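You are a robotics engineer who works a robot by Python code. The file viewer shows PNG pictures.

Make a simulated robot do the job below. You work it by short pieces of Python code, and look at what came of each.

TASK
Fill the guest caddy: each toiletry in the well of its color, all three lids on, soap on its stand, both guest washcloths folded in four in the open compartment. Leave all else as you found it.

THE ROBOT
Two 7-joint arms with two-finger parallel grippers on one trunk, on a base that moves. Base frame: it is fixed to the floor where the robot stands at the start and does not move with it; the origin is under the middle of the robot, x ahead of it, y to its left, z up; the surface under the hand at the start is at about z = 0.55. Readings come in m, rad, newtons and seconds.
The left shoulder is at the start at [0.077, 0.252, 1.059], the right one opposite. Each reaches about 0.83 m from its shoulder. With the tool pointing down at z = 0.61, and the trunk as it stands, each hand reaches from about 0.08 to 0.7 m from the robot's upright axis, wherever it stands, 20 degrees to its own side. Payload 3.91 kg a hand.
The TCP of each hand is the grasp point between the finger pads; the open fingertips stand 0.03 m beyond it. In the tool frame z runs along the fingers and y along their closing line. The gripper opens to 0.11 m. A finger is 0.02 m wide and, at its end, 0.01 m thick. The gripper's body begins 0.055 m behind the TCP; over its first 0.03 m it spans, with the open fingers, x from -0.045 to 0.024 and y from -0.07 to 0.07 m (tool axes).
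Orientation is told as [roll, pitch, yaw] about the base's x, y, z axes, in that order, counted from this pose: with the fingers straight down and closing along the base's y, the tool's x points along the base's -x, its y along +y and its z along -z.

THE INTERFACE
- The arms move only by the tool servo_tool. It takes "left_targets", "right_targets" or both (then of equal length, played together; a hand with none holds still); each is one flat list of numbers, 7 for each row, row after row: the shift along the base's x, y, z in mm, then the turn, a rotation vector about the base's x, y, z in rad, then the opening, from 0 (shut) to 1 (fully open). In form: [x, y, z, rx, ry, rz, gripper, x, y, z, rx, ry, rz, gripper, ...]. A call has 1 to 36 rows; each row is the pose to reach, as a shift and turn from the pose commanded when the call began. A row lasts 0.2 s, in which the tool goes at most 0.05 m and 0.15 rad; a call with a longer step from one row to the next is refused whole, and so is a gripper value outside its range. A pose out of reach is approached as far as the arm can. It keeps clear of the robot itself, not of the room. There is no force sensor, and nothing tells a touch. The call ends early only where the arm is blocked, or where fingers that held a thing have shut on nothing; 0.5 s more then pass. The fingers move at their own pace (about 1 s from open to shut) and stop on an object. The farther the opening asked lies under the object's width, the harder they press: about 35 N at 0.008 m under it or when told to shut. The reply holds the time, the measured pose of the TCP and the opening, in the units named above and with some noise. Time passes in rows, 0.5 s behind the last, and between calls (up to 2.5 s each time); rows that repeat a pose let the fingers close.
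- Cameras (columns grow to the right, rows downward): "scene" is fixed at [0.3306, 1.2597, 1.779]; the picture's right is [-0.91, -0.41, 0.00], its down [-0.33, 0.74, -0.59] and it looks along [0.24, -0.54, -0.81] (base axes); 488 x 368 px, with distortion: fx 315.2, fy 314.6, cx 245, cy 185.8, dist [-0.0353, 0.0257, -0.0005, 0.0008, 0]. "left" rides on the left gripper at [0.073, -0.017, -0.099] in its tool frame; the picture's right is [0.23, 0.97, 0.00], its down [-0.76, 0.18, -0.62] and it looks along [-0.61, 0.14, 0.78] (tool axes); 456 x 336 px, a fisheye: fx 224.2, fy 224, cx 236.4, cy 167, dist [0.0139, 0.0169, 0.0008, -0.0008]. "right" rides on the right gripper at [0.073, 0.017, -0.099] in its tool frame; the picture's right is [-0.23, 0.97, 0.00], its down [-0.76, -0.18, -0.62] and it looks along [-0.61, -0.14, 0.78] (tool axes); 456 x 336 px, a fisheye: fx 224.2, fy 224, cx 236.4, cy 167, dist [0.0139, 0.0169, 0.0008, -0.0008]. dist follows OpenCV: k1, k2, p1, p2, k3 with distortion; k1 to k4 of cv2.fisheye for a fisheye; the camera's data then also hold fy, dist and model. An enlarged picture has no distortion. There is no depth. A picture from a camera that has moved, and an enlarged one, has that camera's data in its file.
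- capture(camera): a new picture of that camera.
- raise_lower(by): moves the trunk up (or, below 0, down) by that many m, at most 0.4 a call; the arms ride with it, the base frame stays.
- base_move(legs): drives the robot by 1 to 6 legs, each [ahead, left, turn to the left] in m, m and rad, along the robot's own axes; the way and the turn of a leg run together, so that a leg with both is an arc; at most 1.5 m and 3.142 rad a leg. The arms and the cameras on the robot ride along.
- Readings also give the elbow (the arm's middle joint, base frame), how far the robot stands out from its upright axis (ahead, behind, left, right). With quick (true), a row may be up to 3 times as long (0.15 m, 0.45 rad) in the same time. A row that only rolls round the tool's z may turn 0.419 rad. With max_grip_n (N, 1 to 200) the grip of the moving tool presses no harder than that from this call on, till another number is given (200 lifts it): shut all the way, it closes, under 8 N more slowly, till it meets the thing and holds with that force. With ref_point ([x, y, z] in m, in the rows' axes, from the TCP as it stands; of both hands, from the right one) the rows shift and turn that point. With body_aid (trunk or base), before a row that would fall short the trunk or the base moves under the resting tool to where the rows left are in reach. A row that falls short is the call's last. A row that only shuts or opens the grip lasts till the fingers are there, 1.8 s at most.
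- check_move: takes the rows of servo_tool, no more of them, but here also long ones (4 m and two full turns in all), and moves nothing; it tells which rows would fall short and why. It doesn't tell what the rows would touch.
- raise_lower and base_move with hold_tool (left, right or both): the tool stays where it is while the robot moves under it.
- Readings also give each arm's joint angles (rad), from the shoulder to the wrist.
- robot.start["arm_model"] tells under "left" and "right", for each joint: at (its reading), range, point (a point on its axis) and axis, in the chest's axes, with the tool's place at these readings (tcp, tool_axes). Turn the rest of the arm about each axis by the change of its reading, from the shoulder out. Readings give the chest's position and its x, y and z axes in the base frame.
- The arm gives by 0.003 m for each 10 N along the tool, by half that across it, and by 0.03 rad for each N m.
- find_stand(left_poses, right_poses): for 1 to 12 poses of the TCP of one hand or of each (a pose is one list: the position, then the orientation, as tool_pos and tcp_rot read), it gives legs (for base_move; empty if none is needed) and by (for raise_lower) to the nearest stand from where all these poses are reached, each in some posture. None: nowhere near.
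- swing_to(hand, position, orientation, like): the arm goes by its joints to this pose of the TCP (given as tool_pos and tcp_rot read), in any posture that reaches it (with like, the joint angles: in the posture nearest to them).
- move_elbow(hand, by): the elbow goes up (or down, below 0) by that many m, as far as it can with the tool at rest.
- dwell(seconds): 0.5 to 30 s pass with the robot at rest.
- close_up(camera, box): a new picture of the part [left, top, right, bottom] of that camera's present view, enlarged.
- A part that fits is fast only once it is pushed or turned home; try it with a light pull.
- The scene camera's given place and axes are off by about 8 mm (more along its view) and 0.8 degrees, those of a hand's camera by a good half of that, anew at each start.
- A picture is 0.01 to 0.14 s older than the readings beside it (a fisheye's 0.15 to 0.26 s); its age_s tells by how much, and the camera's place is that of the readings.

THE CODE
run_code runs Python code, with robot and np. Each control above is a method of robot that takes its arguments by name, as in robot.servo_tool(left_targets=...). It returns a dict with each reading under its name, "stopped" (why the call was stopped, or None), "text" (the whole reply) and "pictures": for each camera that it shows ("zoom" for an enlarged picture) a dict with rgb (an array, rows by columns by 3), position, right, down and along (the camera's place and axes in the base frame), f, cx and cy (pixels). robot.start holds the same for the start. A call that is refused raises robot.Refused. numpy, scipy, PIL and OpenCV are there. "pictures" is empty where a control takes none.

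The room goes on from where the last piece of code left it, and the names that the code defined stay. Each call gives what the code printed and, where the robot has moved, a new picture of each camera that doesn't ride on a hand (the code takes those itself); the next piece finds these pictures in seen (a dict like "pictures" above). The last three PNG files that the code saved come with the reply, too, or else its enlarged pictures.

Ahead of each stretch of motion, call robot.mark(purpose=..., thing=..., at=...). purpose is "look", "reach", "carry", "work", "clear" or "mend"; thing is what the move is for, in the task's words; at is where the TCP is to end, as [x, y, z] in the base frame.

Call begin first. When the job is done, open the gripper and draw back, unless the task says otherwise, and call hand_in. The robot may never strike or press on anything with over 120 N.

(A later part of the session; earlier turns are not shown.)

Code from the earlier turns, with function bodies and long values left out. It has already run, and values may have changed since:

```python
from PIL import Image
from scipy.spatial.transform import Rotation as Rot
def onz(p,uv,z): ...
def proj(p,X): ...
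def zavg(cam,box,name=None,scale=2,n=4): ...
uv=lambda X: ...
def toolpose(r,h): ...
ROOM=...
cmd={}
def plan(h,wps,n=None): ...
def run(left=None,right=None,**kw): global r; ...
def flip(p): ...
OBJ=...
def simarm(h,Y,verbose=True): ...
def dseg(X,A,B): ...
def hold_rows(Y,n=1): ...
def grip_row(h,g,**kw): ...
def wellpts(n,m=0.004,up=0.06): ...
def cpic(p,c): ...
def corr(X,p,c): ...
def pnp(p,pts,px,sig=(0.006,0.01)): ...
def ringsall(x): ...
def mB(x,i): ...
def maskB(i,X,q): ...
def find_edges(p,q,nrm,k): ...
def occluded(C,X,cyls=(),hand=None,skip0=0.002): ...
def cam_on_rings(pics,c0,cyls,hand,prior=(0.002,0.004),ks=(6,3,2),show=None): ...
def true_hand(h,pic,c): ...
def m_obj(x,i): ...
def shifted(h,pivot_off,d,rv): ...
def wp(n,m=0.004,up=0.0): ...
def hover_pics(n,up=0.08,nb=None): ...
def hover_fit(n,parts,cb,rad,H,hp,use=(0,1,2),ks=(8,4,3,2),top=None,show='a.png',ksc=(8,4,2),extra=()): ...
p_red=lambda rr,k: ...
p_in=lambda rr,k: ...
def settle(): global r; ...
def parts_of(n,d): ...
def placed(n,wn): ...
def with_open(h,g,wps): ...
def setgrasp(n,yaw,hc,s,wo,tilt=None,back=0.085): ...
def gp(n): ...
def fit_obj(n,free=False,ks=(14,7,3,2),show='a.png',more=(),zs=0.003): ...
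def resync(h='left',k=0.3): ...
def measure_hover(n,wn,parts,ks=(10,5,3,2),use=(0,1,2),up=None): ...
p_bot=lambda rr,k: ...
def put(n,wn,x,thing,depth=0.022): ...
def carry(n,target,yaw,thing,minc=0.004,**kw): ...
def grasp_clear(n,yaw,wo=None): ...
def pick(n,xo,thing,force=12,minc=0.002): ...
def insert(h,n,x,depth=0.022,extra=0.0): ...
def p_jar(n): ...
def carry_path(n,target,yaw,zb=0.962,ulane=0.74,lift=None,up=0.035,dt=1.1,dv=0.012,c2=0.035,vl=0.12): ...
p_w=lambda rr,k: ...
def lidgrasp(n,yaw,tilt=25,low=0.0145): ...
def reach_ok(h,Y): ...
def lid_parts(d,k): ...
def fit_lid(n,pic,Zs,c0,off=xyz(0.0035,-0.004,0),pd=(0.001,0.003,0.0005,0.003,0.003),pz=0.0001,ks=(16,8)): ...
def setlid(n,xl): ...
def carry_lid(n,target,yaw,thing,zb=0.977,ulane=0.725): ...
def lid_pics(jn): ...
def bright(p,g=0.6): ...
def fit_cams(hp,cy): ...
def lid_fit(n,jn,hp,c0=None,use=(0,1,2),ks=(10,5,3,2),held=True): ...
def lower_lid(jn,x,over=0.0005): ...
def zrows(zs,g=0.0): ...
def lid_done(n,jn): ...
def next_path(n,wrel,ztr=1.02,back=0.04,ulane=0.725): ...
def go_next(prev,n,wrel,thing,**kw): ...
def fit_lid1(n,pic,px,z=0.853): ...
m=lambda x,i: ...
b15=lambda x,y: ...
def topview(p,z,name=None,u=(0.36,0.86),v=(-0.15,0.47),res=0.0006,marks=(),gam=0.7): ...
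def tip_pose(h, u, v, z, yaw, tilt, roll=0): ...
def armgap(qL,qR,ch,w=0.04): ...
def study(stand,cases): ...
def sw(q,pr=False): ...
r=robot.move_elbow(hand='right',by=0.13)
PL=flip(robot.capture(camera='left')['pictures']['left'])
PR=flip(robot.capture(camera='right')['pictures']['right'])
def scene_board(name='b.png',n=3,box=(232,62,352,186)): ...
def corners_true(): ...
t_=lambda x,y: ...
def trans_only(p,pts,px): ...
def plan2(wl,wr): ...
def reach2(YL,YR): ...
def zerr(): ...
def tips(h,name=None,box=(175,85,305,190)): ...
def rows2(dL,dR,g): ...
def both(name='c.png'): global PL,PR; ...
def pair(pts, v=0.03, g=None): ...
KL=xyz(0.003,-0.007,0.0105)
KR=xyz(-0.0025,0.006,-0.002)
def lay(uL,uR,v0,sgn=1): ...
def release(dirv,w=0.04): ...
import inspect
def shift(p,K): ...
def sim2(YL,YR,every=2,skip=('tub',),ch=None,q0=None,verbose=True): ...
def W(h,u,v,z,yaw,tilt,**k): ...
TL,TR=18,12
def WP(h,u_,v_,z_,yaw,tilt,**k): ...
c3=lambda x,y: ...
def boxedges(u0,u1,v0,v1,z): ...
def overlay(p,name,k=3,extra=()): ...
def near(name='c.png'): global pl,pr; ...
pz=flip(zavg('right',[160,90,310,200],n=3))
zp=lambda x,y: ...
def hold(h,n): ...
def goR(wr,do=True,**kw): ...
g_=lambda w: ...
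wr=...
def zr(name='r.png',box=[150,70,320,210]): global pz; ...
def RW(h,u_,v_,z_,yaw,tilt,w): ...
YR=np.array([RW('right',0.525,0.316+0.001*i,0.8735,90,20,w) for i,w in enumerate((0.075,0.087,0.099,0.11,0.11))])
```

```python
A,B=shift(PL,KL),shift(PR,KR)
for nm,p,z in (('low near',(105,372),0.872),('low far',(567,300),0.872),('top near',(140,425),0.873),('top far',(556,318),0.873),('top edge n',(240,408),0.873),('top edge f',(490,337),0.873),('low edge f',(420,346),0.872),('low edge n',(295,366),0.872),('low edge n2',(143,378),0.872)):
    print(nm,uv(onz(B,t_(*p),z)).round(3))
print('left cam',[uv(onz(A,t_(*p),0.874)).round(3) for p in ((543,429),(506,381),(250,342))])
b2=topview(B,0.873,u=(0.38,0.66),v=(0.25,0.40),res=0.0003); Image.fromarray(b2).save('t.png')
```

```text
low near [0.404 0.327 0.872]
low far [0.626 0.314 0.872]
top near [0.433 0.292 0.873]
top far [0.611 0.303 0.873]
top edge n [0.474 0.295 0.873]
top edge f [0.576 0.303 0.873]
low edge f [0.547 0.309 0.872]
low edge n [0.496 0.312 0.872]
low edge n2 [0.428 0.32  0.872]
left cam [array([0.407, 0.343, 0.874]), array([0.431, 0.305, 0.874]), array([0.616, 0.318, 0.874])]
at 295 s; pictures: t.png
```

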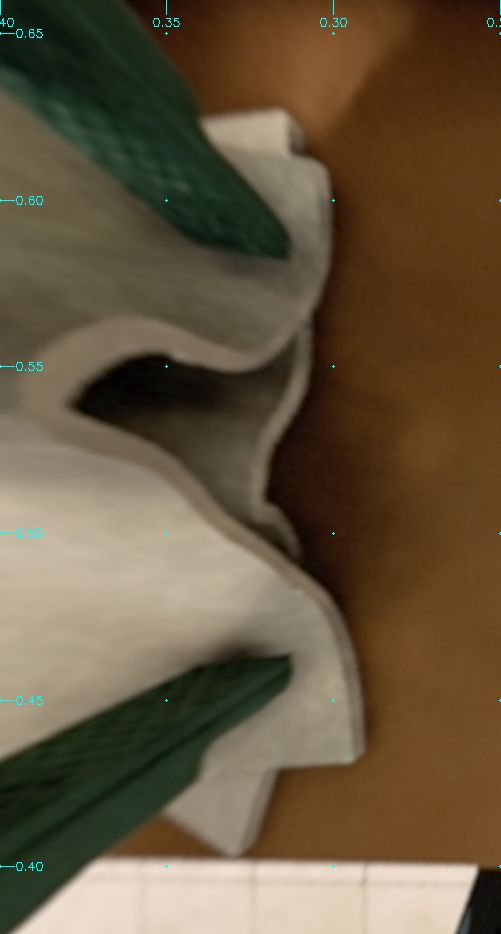

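```python
YR=np.array([RW('right',0.525,0.318,0.880,90,20,0.11),RW('right',0.524,0.316,0.886,90,20,0.10),RW('right',0.523,0.314,0.887,90,20,0.088),RW('right',0.5225,0.313,0.886,90,20,0.078),RW('right',0.5225,0.313,0.882,90,20,0.076),RW('right',0.5225,0.313,0.876,90,20,0.076),RW('right',0.5225,0.313,0.872,90,20,0.076)])
run(right=YR); print(zerr()); near(); zr()
```

```text
right rows 7 t 296.7 tcp [0.5197 0.3088 0.9036] err mm [-0.3  0.   2. ] rot [ 0.002 -0.002 -0.   ] w 0.0759 elbow [ 0.42 -0.04  1.13] q [ 1.47  0.19 -1.65  1.54  1.35 -1.09 -0.27]
{'left': -0.0, 'right': 2.0}
at 297 s; pictures: scene, c.png, r.png
```

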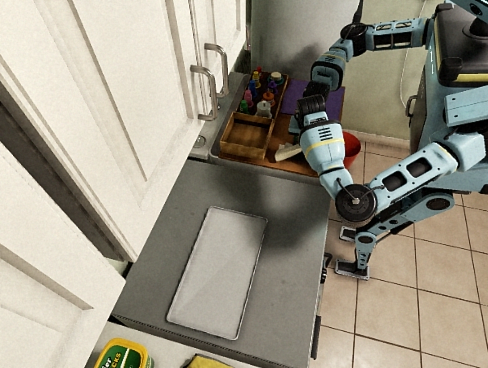

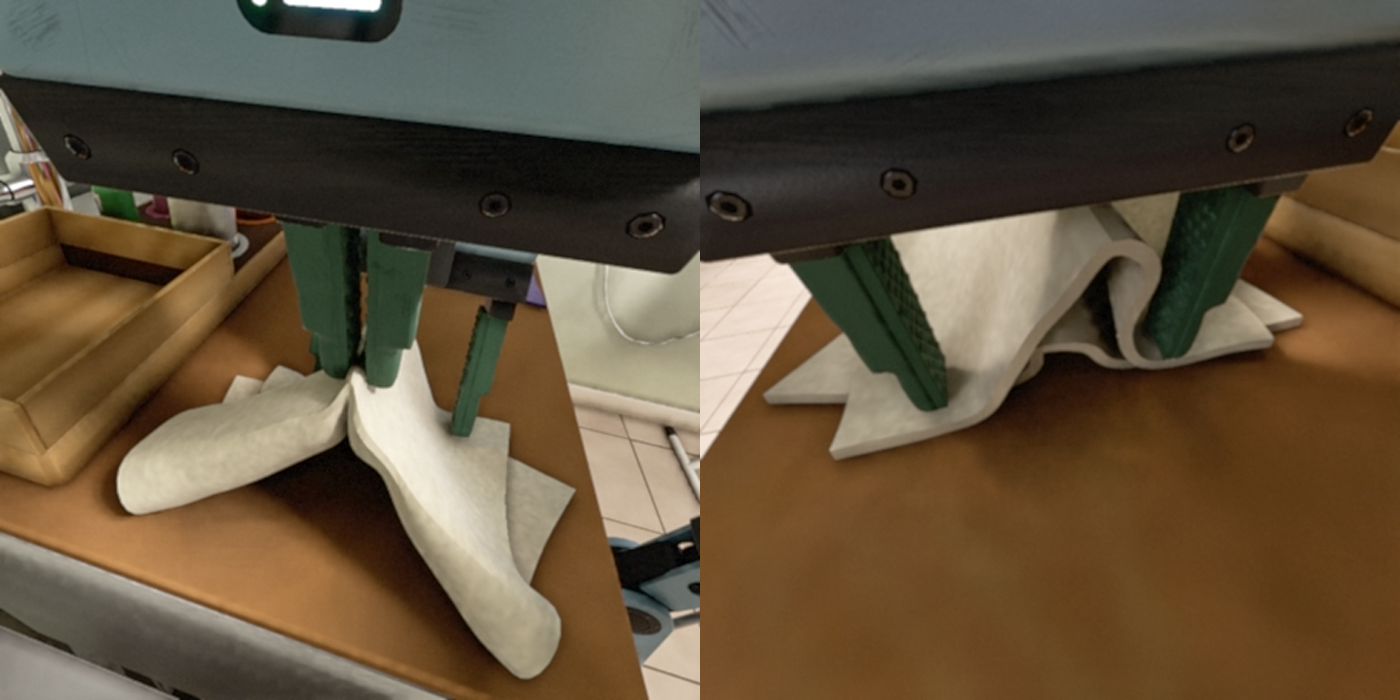

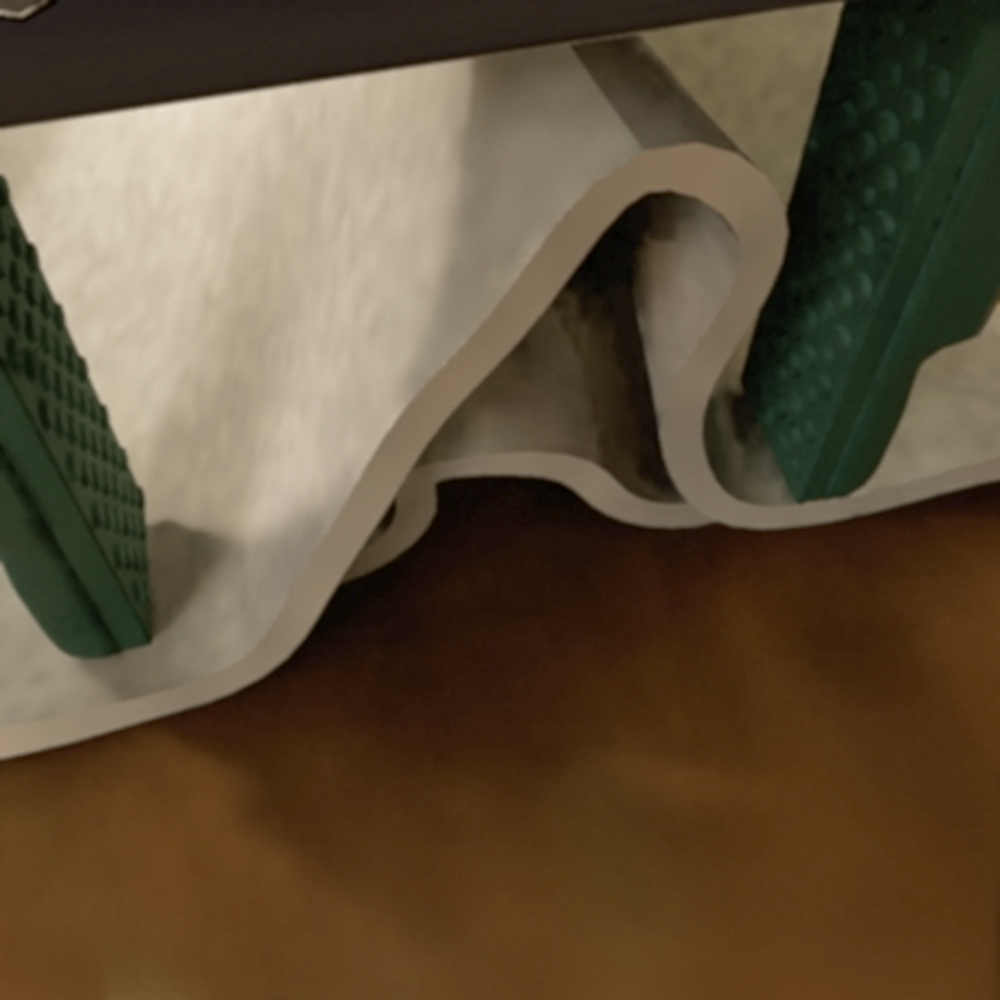

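```python
both(); A,B=shift(PL,KL),shift(PR,KR)
Z=shift(pz,KR); zp=lambda x,y:((x+0.5)*456/1000-0.5,(y+0.5)*456/1000-0.5)
for nm,p in (('low base near',(350,578)),('low neck near',(436,495)),('low top',(520,465)),('low shoulder far',(590,490)),('low base far',(655,525)),('top foot near',(250,685)),('top flank near',(345,580)),('top flank near2',(420,460)),('top apex in',(660,192)),('top flank far',(663,430)),('top foot far',(745,528))):
    print(nm,[uv(onz(Z,zp(*p),z)).round(3).tolist() for z in (0.871,0.88,0.89,0.90,0.915)])
# fingertip check
p,R=toolpose(r,'right'); w=r['right_gripper_width']
for s in (-1,1): 
    X=p+R@np.array([0.01,s*w/2,0.03]); print('tip',uv(X-KR).round(4),(proj(pz,X)*1000/456).round(0))
for nm,p in (('low near',(105,372)),):
    pass
b2=topview(B,0.873,u=(0.38,0.66),v=(0.25,0.40),res=0.0003); Image.fromarray(b2).save('t.png')
```

```text
low base near [[0.503, 0.312, 0.871], [0.503, 0.302, 0.88], [0.503, 0.291, 0.89], [0.503, 0.28, 0.9], [0.504, 0.264, 0.915]]
low neck near [[0.516, 0.325, 0.871], [0.515, 0.314, 0.88], [0.514, 0.301, 0.89], [0.513, 0.289, 0.9], [0.511, 0.271, 0.915]]
low top [[0.529, 0.328, 0.871], [0.527, 0.316, 0.88], [0.524, 0.304, 0.89], [0.522, 0.291, 0.9], [0.518, 0.272, 0.915]]
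low shoulder far [[0.536, 0.319, 0.871], [0.534, 0.309, 0.88], [0.531, 0.297, 0.89], [0.527, 0.285, 0.9], [0.523, 0.268, 0.915]]
low base far [[0.542, 0.31, 0.871], [0.539, 0.3, 0.88], [0.535, 0.29, 0.89], [0.532, 0.279, 0.9], [0.526, 0.262, 0.915]]
top foot near [[0.49, 0.298, 0.871], [0.491, 0.289, 0.88], [0.493, 0.28, 0.89], [0.494, 0.27, 0.9], [0.496, 0.256, 0.915]]
top flank near [[0.502, 0.312, 0.871], [0.503, 0.302, 0.88], [0.503, 0.291, 0.89], [0.503, 0.28, 0.9], [0.503, 0.263, 0.915]]
top flank near2 [[0.515, 0.333, 0.871], [0.515, 0.321, 0.88], [0.513, 0.308, 0.89], [0.512, 0.295, 0.9], [0.511, 0.276, 0.915]]
top apex in [[0.576, 0.404, 0.871], [0.57, 0.386, 0.88], [0.563, 0.366, 0.89], [0.556, 0.346, 0.9], [0.545, 0.316, 0.915]]
top flank far [[0.55, 0.329, 0.871], [0.546, 0.318, 0.88], [0.542, 0.305, 0.89], [0.537, 0.292, 0.9], [0.53, 0.273, 0.915]]
top foot far [[0.553, 0.306, 0.871], [0.549, 0.297, 0.88], [0.544, 0.286, 0.89], [0.539, 0.276, 0.9], [0.532, 0.26, 0.915]]
tip [0.5602 0.3037 0.8741] [807. 510.]
tip [0.4843 0.3037 0.8739] [194. 641.]
at 297 s; pictures: c.png, t.png
```

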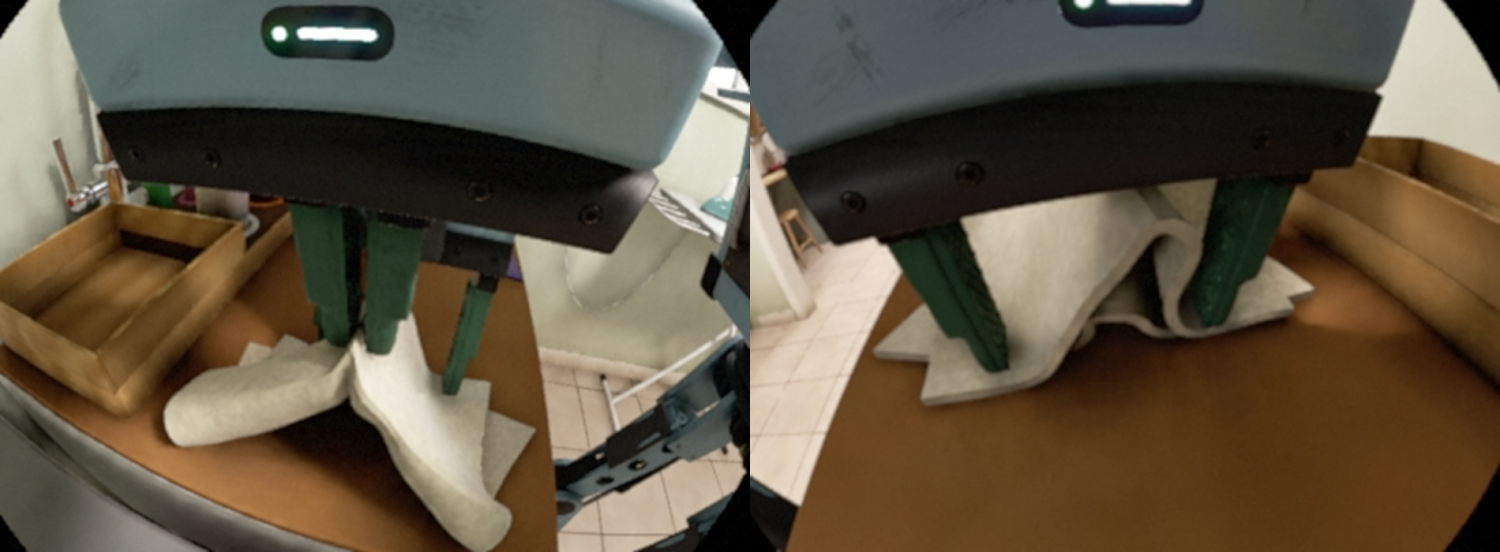

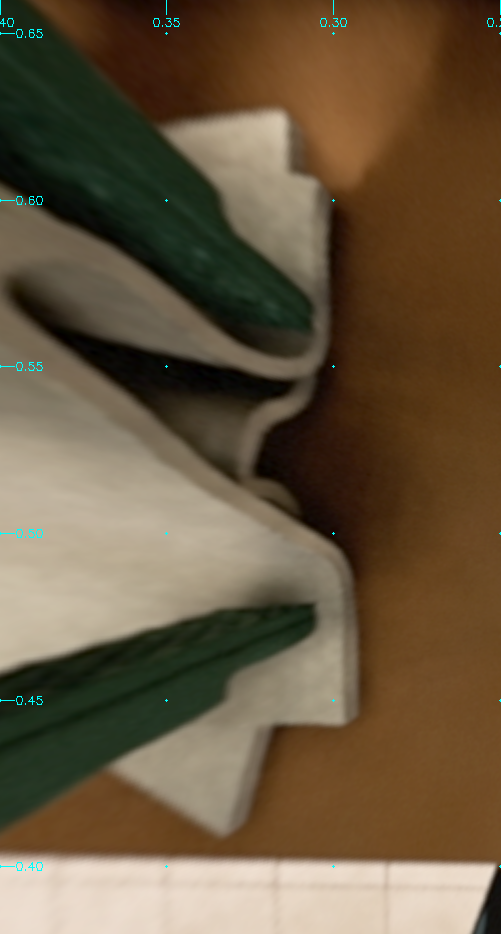

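```python
Lp=[(0.380,0.956),(0.385,0.947),(0.390,0.937),(0.395,0.926),(0.399,0.916),(0.401,0.909),(0.402,0.906),(0.402,0.905),(0.405,0.903),(0.412,0.900),(0.420,0.897),(0.426,0.895),(0.428,0.895)]
Rp=[(0.5215,0.313,0.8725,0.085),(0.5205,0.313,0.8725,0.094),(0.5195,0.313,0.8725,0.103),(0.5185,0.313,0.8725,0.11),(0.5185,0.313,0.8725,0.11),(0.5185,0.313,0.8725,0.11),(0.5185,0.311,0.882,0.11),(0.519,0.304,0.895,0.11),(0.521,0.296,0.903,0.11),(0.523,0.290,0.907,0.11),(0.524,0.288,0.908,0.09),(0.524,0.288,0.908,0.065),(0.524,0.288,0.908,0.045)]
YL=np.array([RW('left',0.526,v_,z_,-90,TL,0) for v_,z_ in Lp]); YR=np.array([RW('right',u_,v_,z_,90,20,w) for u_,v_,z_,w in Rp])
sim2(YL,YR,4)
run(left=YL,right=YR); both(); near('t.png'); PS=scene_board('b.png')
```

```text
3 [0.529 0.397 0.968] [0.516 0.309 0.902] gap 0.050 e 0.000 0.000 [ 1.1  0.8 -1.   1.9  1.3 -1.5 -0.5] [ 1.5  0.2 -1.7  1.6  1.3 -1.1 -0.3]
7 [0.529 0.404 0.947] [0.517 0.3   0.925] gap 0.060 e 0.000 0.000 [ 1.1  0.8 -1.1  1.9  1.3 -1.5 -0.5] [ 1.5  0.2 -1.6  1.6  1.4 -1.1 -0.2]
11 [0.529 0.428 0.937] [0.522 0.284 0.938] gap 0.096 e 0.000 0.000 [ 1.1  0.8 -1.   1.9  1.3 -1.4 -0.6] [ 1.5  0.3 -1.6  1.6  1.4 -1.1 -0.3]
12 [0.529 0.43  0.937] [0.522 0.284 0.938] gap 0.098 e 0.000 0.000 [ 1.1  0.8 -1.   1.9  1.3 -1.4 -0.6] [ 1.5  0.3 -1.6  1.6  1.4 -1.1 -0.3]
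min gap 0.032 L [('washer', 0.062), ('comp', 0.087), ('cab', 0.173), ('deck', 0.188)] R [('comp', 0.07), ('deck', 0.083), ('heater', 0.107), ('wlid', 0.108)]
left rows 13 t 299.9 tcp [0.5296 0.4304 0.9364] err mm [ 0.6  0.1 -0.7] rot [-0.002  0.002  0.005] w 0.0046 elbow [0.34 0.73 1.09] q [ 1.07  0.84 -1.03  1.93  1.31 -1.43 -0.58]
right rows 13 t 299.9 tcp [0.5213 0.2837 0.9373] err mm [-0.2 -0.1 -0.3] rot [ 0.    -0.002 -0.   ] w 0.0752 elbow [ 0.42 -0.07  1.15] q [ 1.52  0.27 -1.61  1.64  1.39 -1.14 -0.27]
at 301 s; pictures: scene, c.png, t.png, b.png
```

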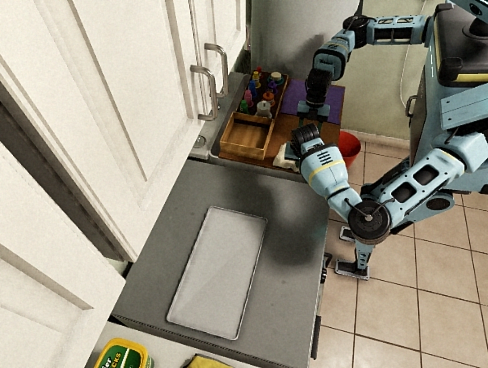

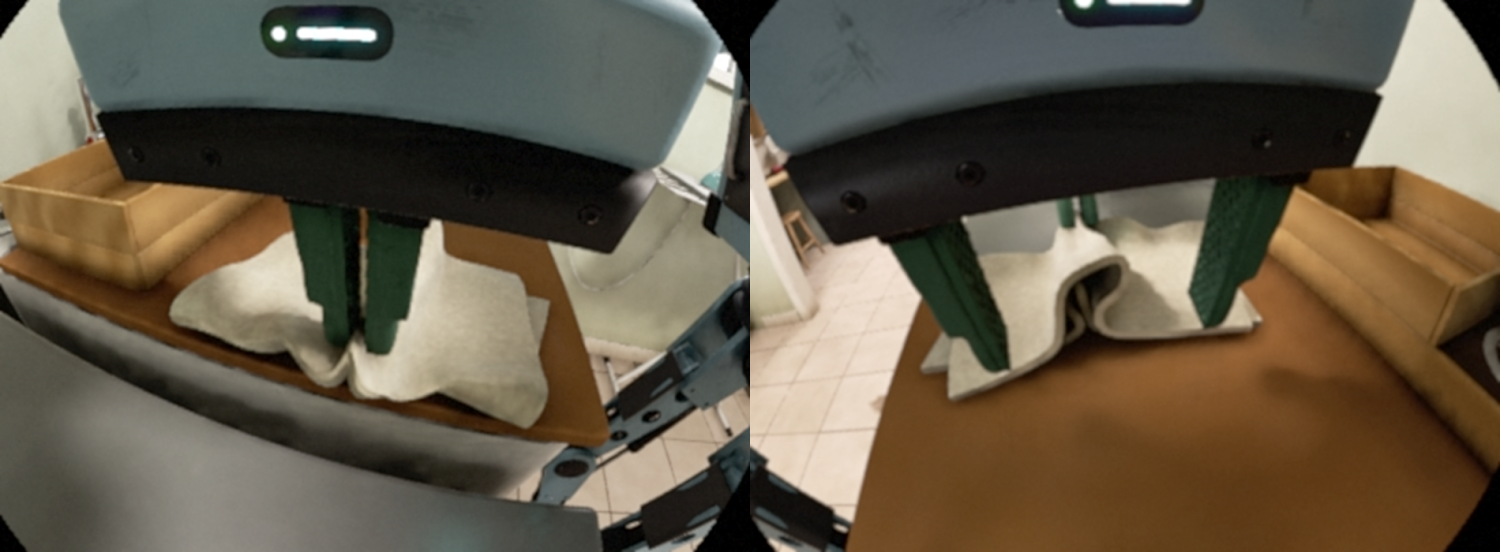

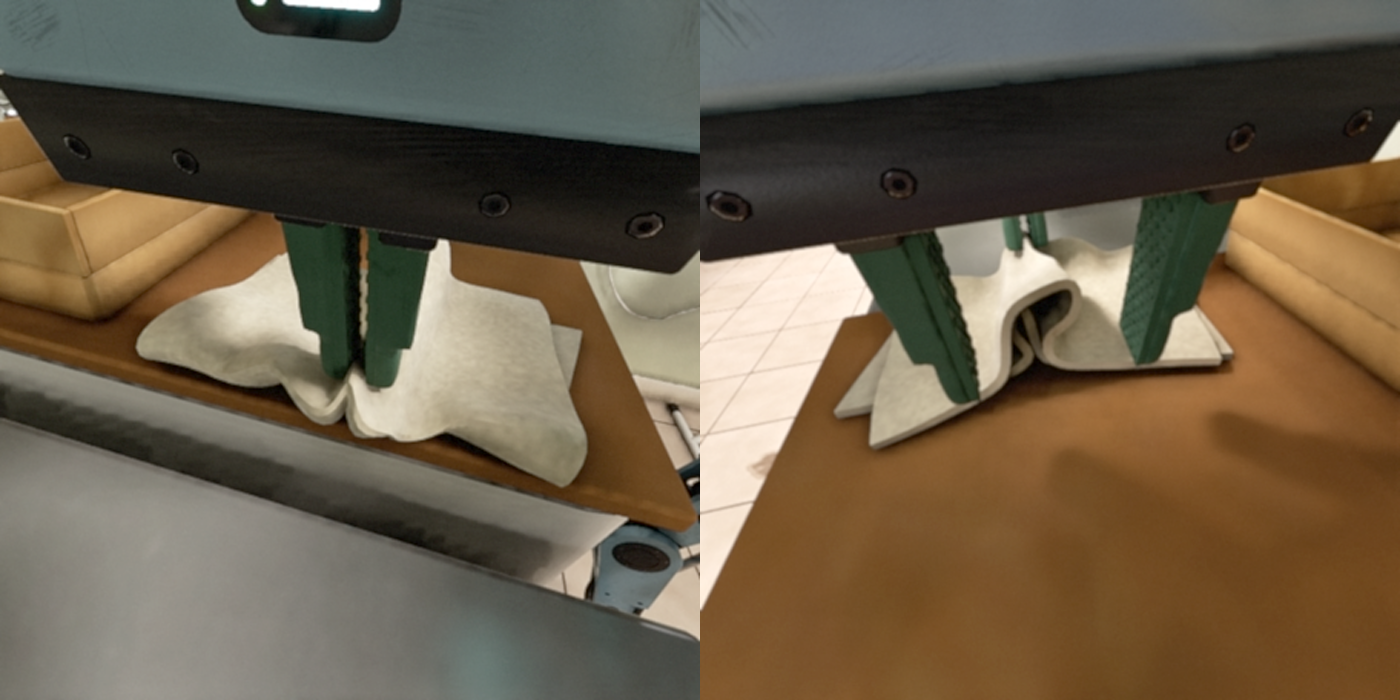

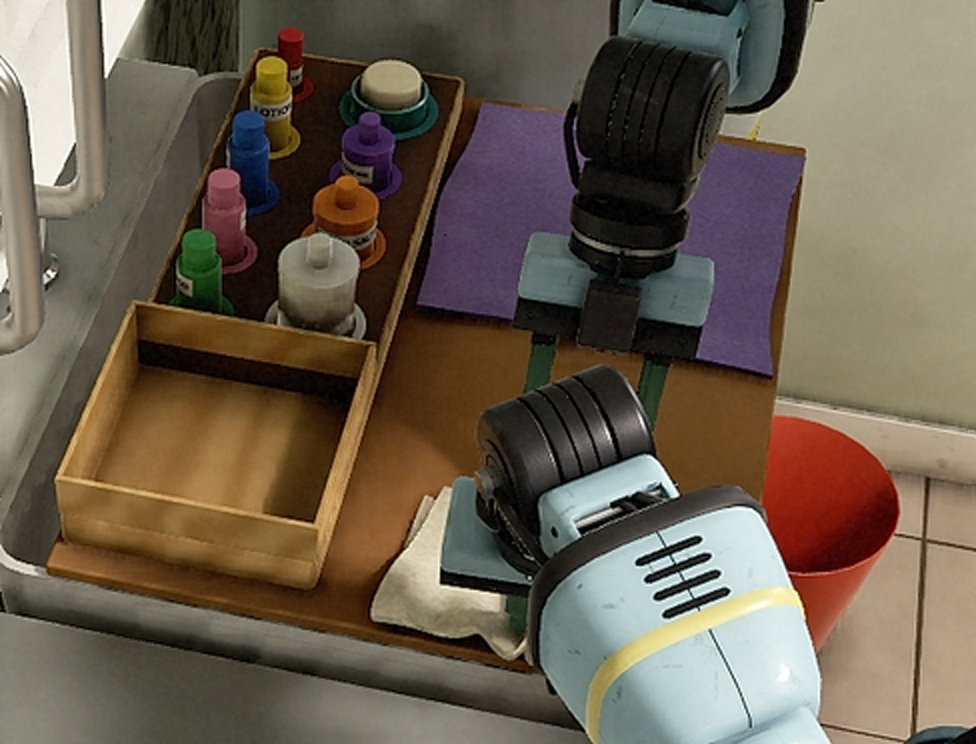

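```python
zr('r.png',[190,85,310,185]); both(); A,B=shift(PL,KL),shift(PR,KR)
b2=topview(B,0.873,u=(0.38,0.66),v=(0.27,0.45),res=0.0003); Image.fromarray(b2).save('t.png')
```

```text
at 301 s; pictures: r.png, c.png, t.png
```

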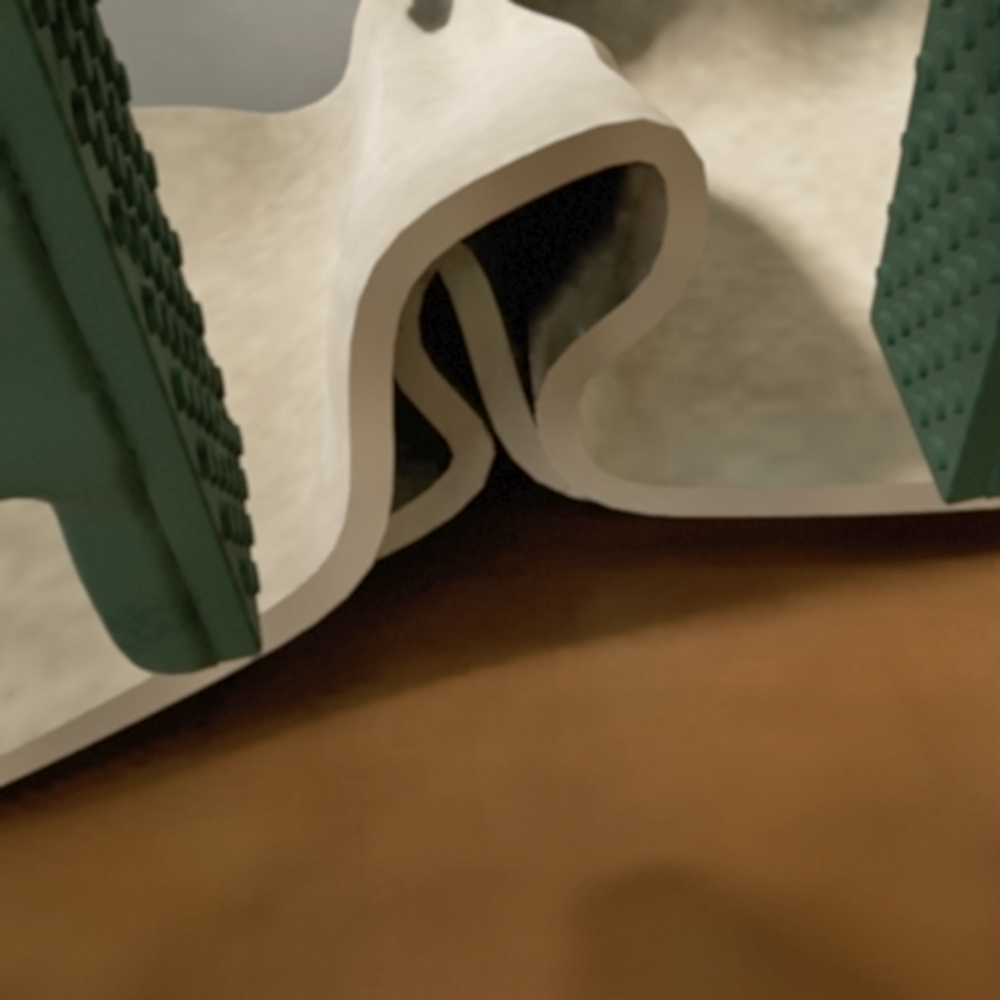

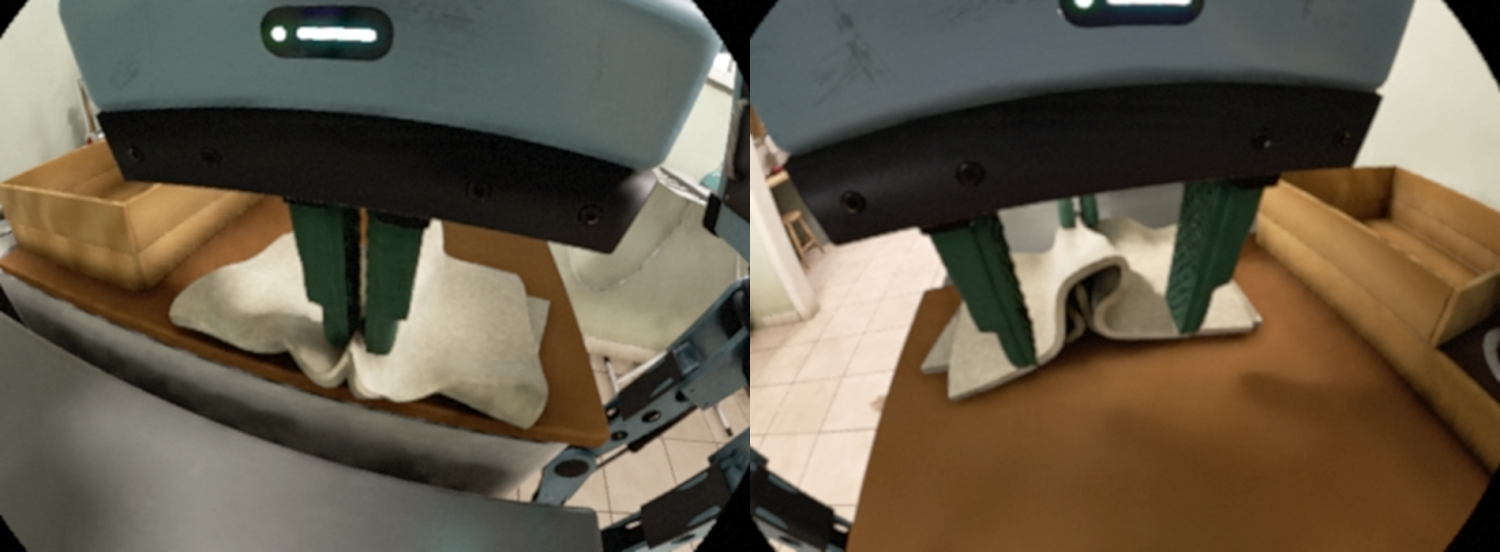

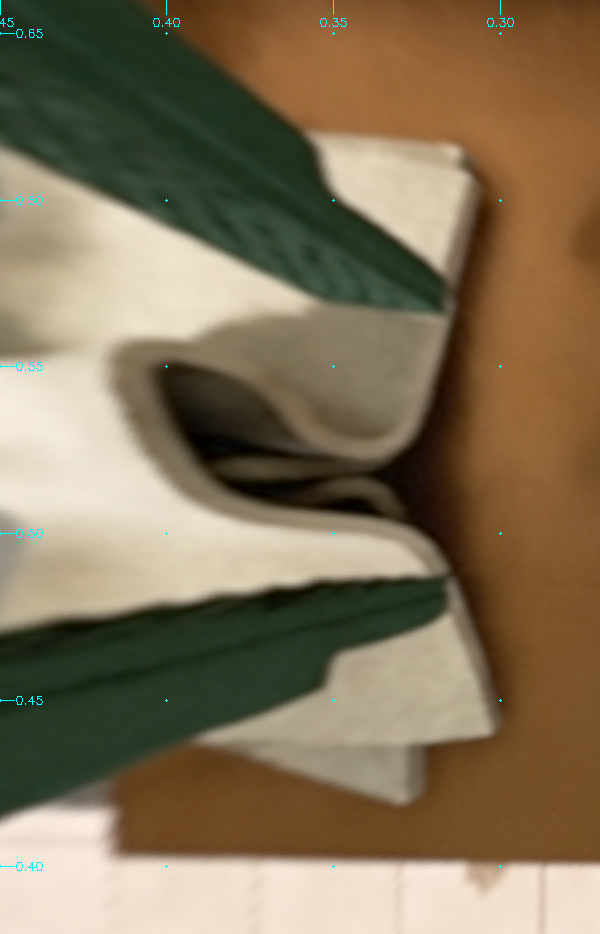

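```python
wr=[WP('right',0.521,0.315,0.892,90,17,g=g_(0.072),v=0.014,c=0.01),WP('right',0.519,0.345,0.8845,90,14,v=0.012)]
robot.mark(purpose='reach',thing='cream guest washcloth (both layers of the middle ridge)',at=[float(x) for x in wr[-1]['p']])
YR=plan('right',wr); YR[:,6]=g_(0.072); sim2(hold('left',len(YR)),YR,3)
run(right=YR); near(); zr()
```

```text
2 [0.529 0.43  0.937] [0.518 0.314 0.922] gap 0.066 e 0.000 0.000 [ 1.1  0.8 -1.   1.9  1.3 -1.4 -0.6] [ 1.5  0.2 -1.6  1.5  1.4 -1.2 -0.2]
5 [0.529 0.43  0.937] [0.517 0.344 0.914] gap 0.034 e 0.000 0.000 [ 1.1  0.8 -1.   1.9  1.3 -1.4 -0.6] [ 1.5  0.  -1.7  1.4  1.4 -1.2 -0.2]
min gap 0.034 L [('washer', 0.061), ('comp', 0.088), ('tray', 0.189), ('deck', 0.204)] R [('comp', 0.079), ('deck', 0.099), ('washer', 0.106), ('wlid', 0.111)]
right rows 6 t 302.2 tcp [0.5163 0.3436 0.9143] err mm [-0.2 -0.1  0.3] rot [-0.001  0.002  0.002] w 0.072 elbow [0.43 0.01 1.15] q [ 1.52  0.04 -1.67  1.43  1.37 -1.19 -0.22]
at 302 s; pictures: scene, c.png, r.png
```

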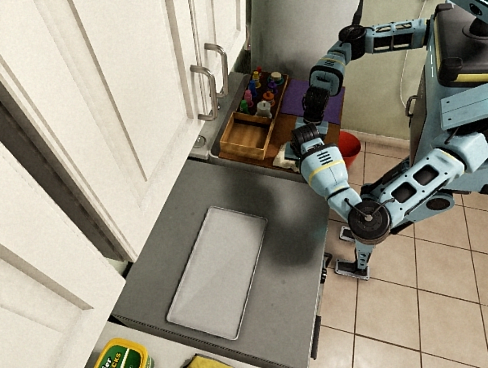

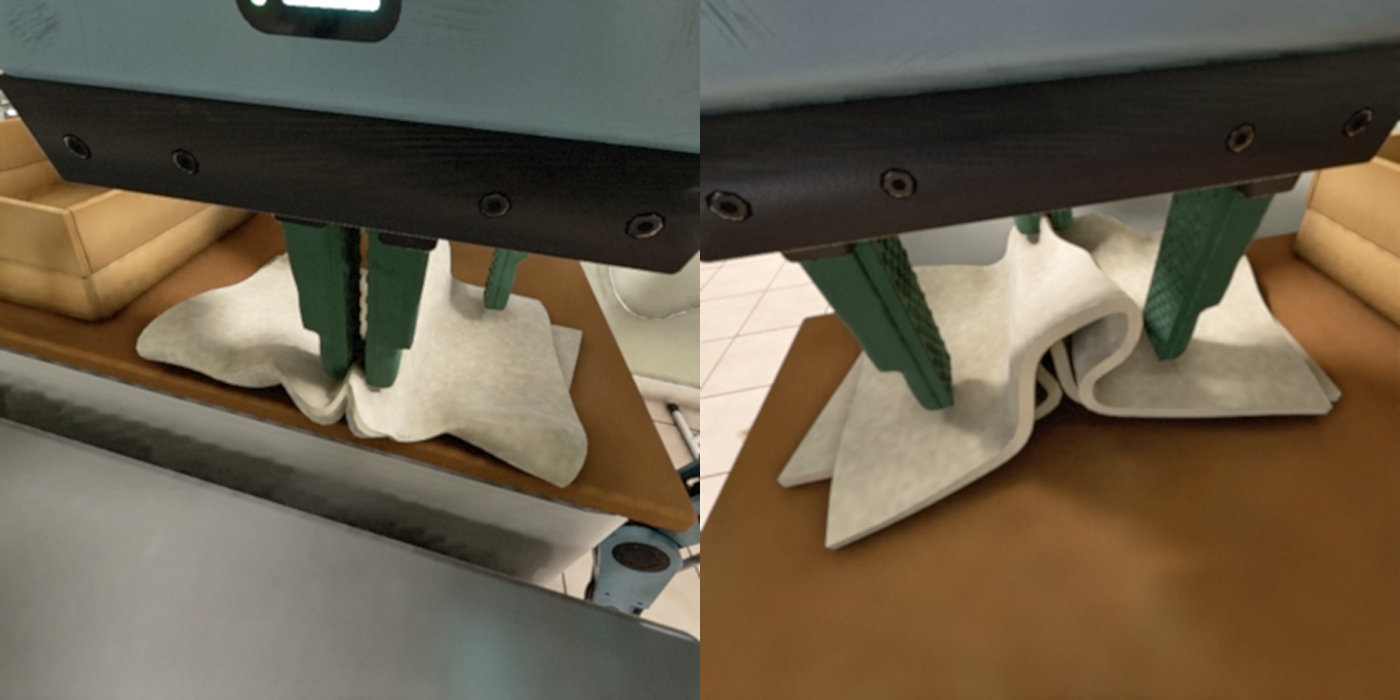

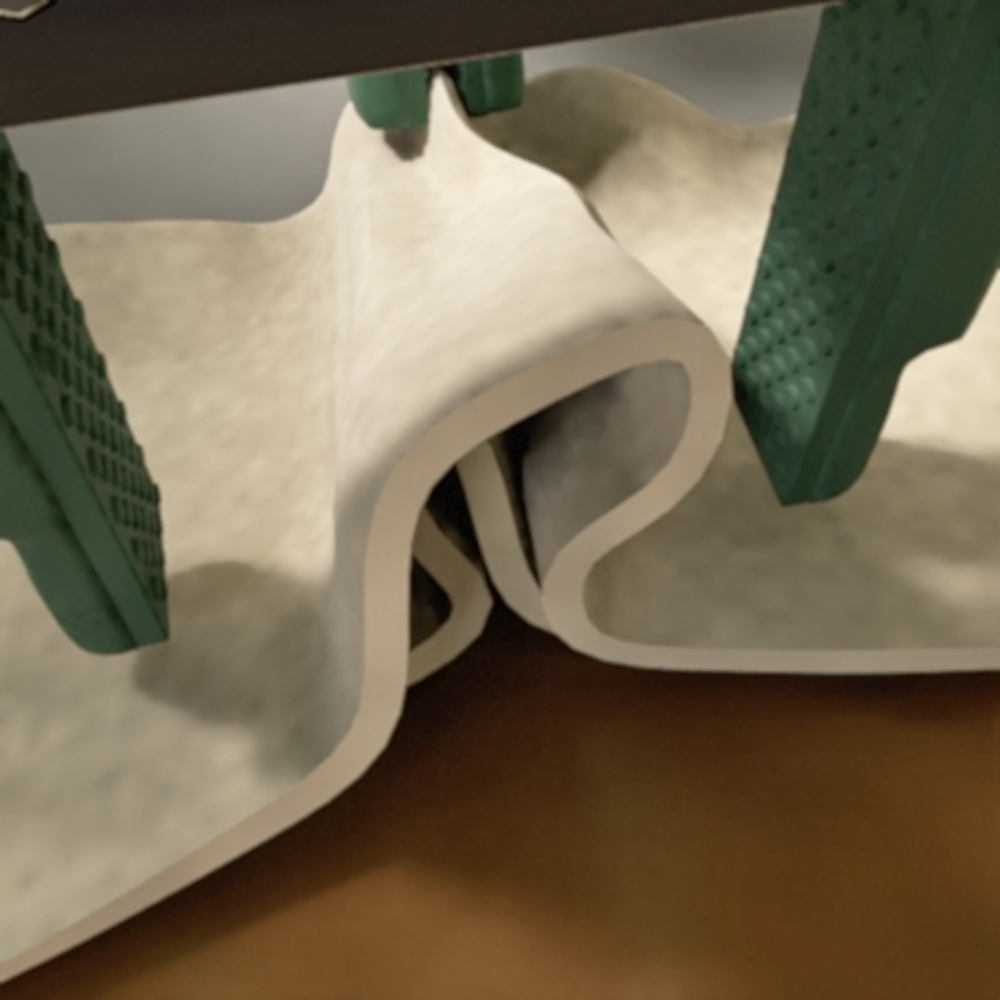

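```python
robot.mark(purpose='work',thing='cream guest washcloth (pinch both layers)',at=[float(x) for x in tip_pose('right',0.515,0.345,0.882,90,14)[0]])
YR=np.array([RW('right',0.517,0.345,0.883,90,14,0.06),RW('right',0.515,0.345,0.882,90,14,0.045),RW('right',0.515,0.345,0.882,90,14,0.0)])
run(right=YR,max_grip_n=25); print(zerr()); near(); zr()
```

```text
right rows 3 t 304.9 tcp [0.5121 0.3438 0.9117] err mm [-0.4  0.1  0.2] rot [-0.003 -0.002  0.001] w 0.0117 elbow [0.43 0.01 1.15] q [ 1.52  0.04 -1.67  1.44  1.36 -1.19 -0.2 ]
{'left': -0.6, 'right': 0.2}
at 305 s; pictures: scene, c.png, r.png
```

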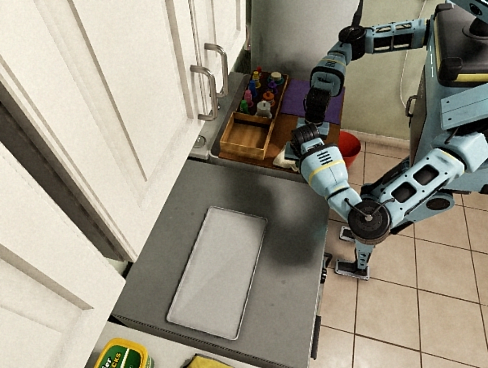

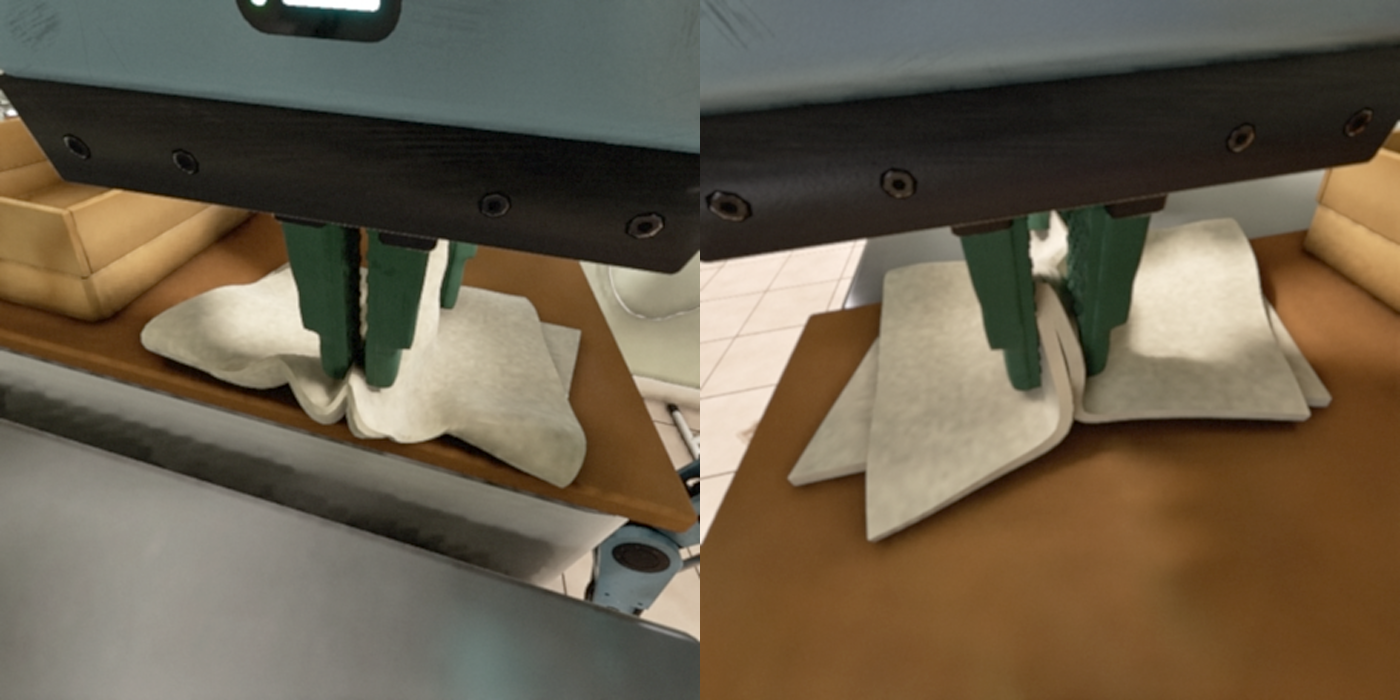

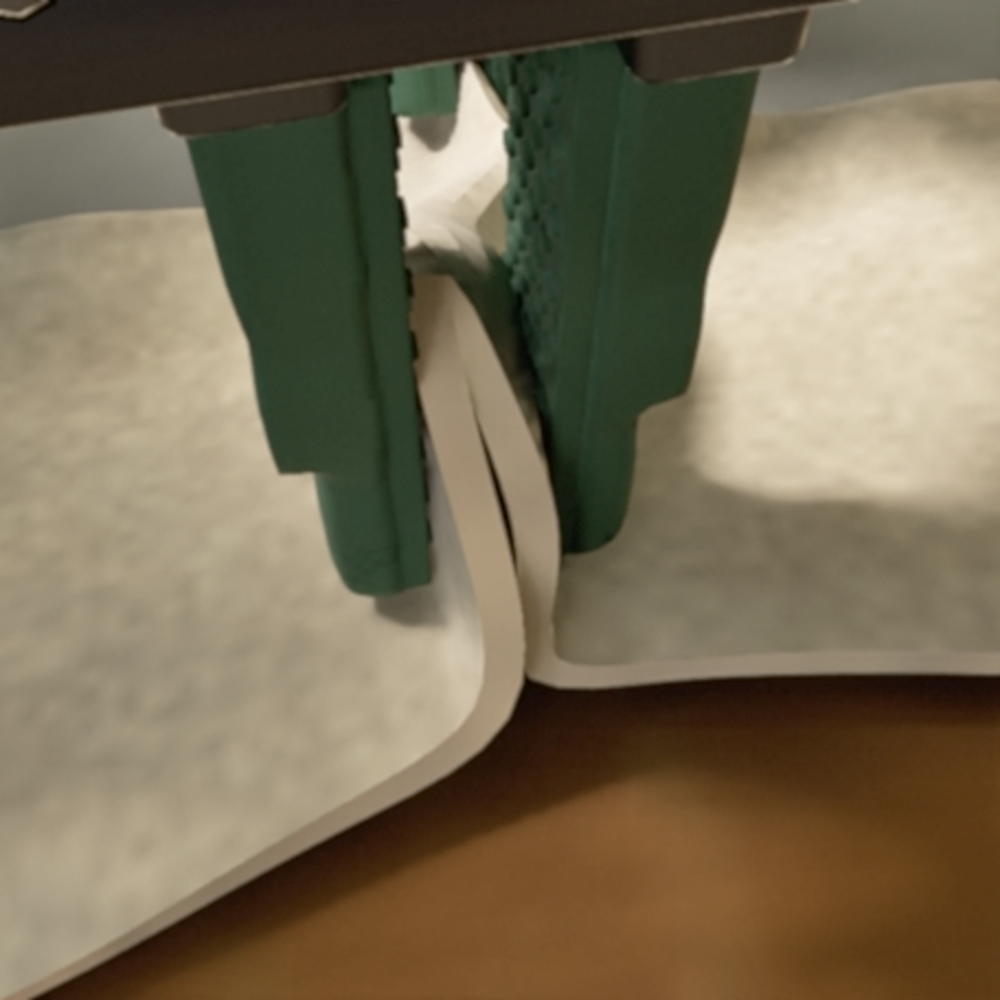

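```python
for st in ((0.21,0.254,-3.25),(0.21,0.29,-2),(0.21,0.32,0)):
    study(st,[('arrive',(0.63,0.363,0.995,-90,TL),(0.63,0.28,0.973,90,14)),('mid',(0.73,0.363,0.98,-90,TL),(0.73,0.28,0.958,90,14)),('lay',(0.80,0.363,0.905,-90,TL),(0.785,0.28,0.897,90,14)),('up',(0.80,0.363,0.97,-90,TL),(0.79,0.28,0.97,90,14))])
for k in ('green','wlid','wjar','pink'): print(k,uv(OBJ[k]['c']).round(3),OBJ[k]['r'],OBJ[k]['H'])
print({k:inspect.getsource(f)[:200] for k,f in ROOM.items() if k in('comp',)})
```

```text
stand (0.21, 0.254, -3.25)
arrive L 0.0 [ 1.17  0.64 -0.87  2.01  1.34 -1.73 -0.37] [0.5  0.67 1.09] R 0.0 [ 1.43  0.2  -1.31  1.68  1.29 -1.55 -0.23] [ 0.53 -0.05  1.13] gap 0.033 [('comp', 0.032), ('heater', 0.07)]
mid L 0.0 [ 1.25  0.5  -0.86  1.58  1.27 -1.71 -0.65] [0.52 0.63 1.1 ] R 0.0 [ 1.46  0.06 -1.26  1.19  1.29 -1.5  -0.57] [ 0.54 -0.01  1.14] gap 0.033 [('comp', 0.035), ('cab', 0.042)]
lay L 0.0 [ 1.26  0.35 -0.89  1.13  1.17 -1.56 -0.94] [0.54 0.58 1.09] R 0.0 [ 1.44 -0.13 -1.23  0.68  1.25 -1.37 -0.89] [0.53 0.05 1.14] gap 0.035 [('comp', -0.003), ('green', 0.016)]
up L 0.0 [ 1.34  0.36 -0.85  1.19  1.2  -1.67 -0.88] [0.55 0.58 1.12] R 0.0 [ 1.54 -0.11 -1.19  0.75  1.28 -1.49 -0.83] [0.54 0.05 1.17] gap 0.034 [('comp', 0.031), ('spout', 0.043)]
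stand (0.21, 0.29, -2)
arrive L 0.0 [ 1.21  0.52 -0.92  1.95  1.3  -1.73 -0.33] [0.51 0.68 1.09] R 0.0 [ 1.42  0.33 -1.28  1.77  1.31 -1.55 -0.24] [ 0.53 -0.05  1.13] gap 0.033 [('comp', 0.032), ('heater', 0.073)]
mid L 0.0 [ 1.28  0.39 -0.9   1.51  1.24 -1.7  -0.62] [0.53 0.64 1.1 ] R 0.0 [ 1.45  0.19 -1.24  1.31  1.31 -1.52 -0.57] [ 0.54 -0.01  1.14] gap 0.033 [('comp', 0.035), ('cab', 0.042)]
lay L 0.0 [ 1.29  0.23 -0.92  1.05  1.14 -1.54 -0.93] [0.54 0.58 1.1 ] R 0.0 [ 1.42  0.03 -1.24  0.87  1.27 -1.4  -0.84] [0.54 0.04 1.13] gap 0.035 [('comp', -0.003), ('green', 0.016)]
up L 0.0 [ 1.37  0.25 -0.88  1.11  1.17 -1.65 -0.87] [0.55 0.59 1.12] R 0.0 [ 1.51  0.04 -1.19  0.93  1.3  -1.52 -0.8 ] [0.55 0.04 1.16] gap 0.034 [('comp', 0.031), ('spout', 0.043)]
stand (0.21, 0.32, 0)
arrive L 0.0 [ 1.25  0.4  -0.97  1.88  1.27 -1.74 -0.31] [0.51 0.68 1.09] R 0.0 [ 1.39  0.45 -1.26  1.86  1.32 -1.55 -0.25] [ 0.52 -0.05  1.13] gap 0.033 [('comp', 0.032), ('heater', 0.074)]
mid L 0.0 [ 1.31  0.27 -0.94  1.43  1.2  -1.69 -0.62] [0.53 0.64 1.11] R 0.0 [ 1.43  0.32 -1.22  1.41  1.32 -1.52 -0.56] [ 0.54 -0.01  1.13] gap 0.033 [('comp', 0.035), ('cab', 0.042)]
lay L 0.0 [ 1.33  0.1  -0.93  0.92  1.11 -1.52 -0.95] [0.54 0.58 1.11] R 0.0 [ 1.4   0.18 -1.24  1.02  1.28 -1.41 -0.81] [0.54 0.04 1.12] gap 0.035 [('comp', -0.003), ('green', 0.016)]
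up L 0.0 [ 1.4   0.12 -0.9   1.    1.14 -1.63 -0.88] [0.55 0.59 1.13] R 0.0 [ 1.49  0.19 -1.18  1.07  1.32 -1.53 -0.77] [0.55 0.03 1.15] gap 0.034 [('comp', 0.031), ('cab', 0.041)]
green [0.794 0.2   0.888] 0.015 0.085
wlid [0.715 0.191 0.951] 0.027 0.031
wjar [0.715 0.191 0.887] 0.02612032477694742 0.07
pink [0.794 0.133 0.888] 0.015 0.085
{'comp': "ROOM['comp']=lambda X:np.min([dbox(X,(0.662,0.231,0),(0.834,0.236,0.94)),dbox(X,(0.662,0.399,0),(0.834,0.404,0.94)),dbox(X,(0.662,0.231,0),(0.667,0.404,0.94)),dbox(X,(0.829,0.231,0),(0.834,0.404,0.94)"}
at 305 s; pictures: none, as the robot has not moved
```

```python
YL,YR=pair([((0.523,0.427,0.93),(0.519,0.344,0.912),dict(v=0.014,c=0.03)),((0.523,0.415,0.99),(0.523,0.332,0.968),dict(v=0.018,c=0.03)),((0.526,0.366,1.005),(0.526,0.283,0.983),dict(v=0.016))])
robot.mark(purpose='carry',thing='cream guest washcloth (lift by its middle line)',at=[float(x) for x in YL[-1,:3]])
sim2(YL,YR,4); run(left=YL,right=YR); both(); near('t.png'); PS=scene_board('b.png')
```

```text
3 [0.526 0.426 0.989] [0.518 0.339 0.96 ] gap 0.034 e 0.000 0.000 [ 1.2  0.8 -1.   2.   1.4 -1.5 -0.5] [ 1.6  0.1 -1.6  1.5  1.4 -1.3 -0.2]
7 [0.528 0.391 1.04 ] [0.522 0.302 1.006] gap 0.035 e 0.000 0.000 [ 1.3  0.7 -1.   2.   1.4 -1.6 -0.4] [ 1.7  0.2 -1.6  1.6  1.5 -1.3 -0.2]
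9 [0.529 0.368 1.047] [0.524 0.282 1.013] gap 0.033 e 0.000 0.000 [ 1.3  0.7 -1.   2.   1.4 -1.6 -0.4] [ 1.7  0.2 -1.6  1.7  1.5 -1.3 -0.2]
min gap 0.033 L [('washer', 0.068), ('comp', 0.093), ('cab', 0.141), ('tray', 0.195)] R [('comp', 0.083), ('washer', 0.108), ('heater', 0.11), ('deck', 0.12)]
left rows 10 t 307.4 tcp [0.5295 0.3684 1.0466] err mm [ 0.5  0.1 -0.5] rot [ 0.004 -0.001  0.004] w 0.0046 elbow [0.39 0.69 1.13] q [ 1.31  0.68 -1.    1.97  1.42 -1.64 -0.35]
right rows 10 t 307.4 tcp [0.5235 0.282  1.0128] err mm [0.  0.2 0.3] rot [-0.001 -0.    -0.001] w 0.0115 elbow [ 0.43 -0.06  1.2 ] q [ 1.67  0.23 -1.55  1.66  1.5  -1.34 -0.21]
at 308 s; pictures: scene, c.png, t.png, b.png
```

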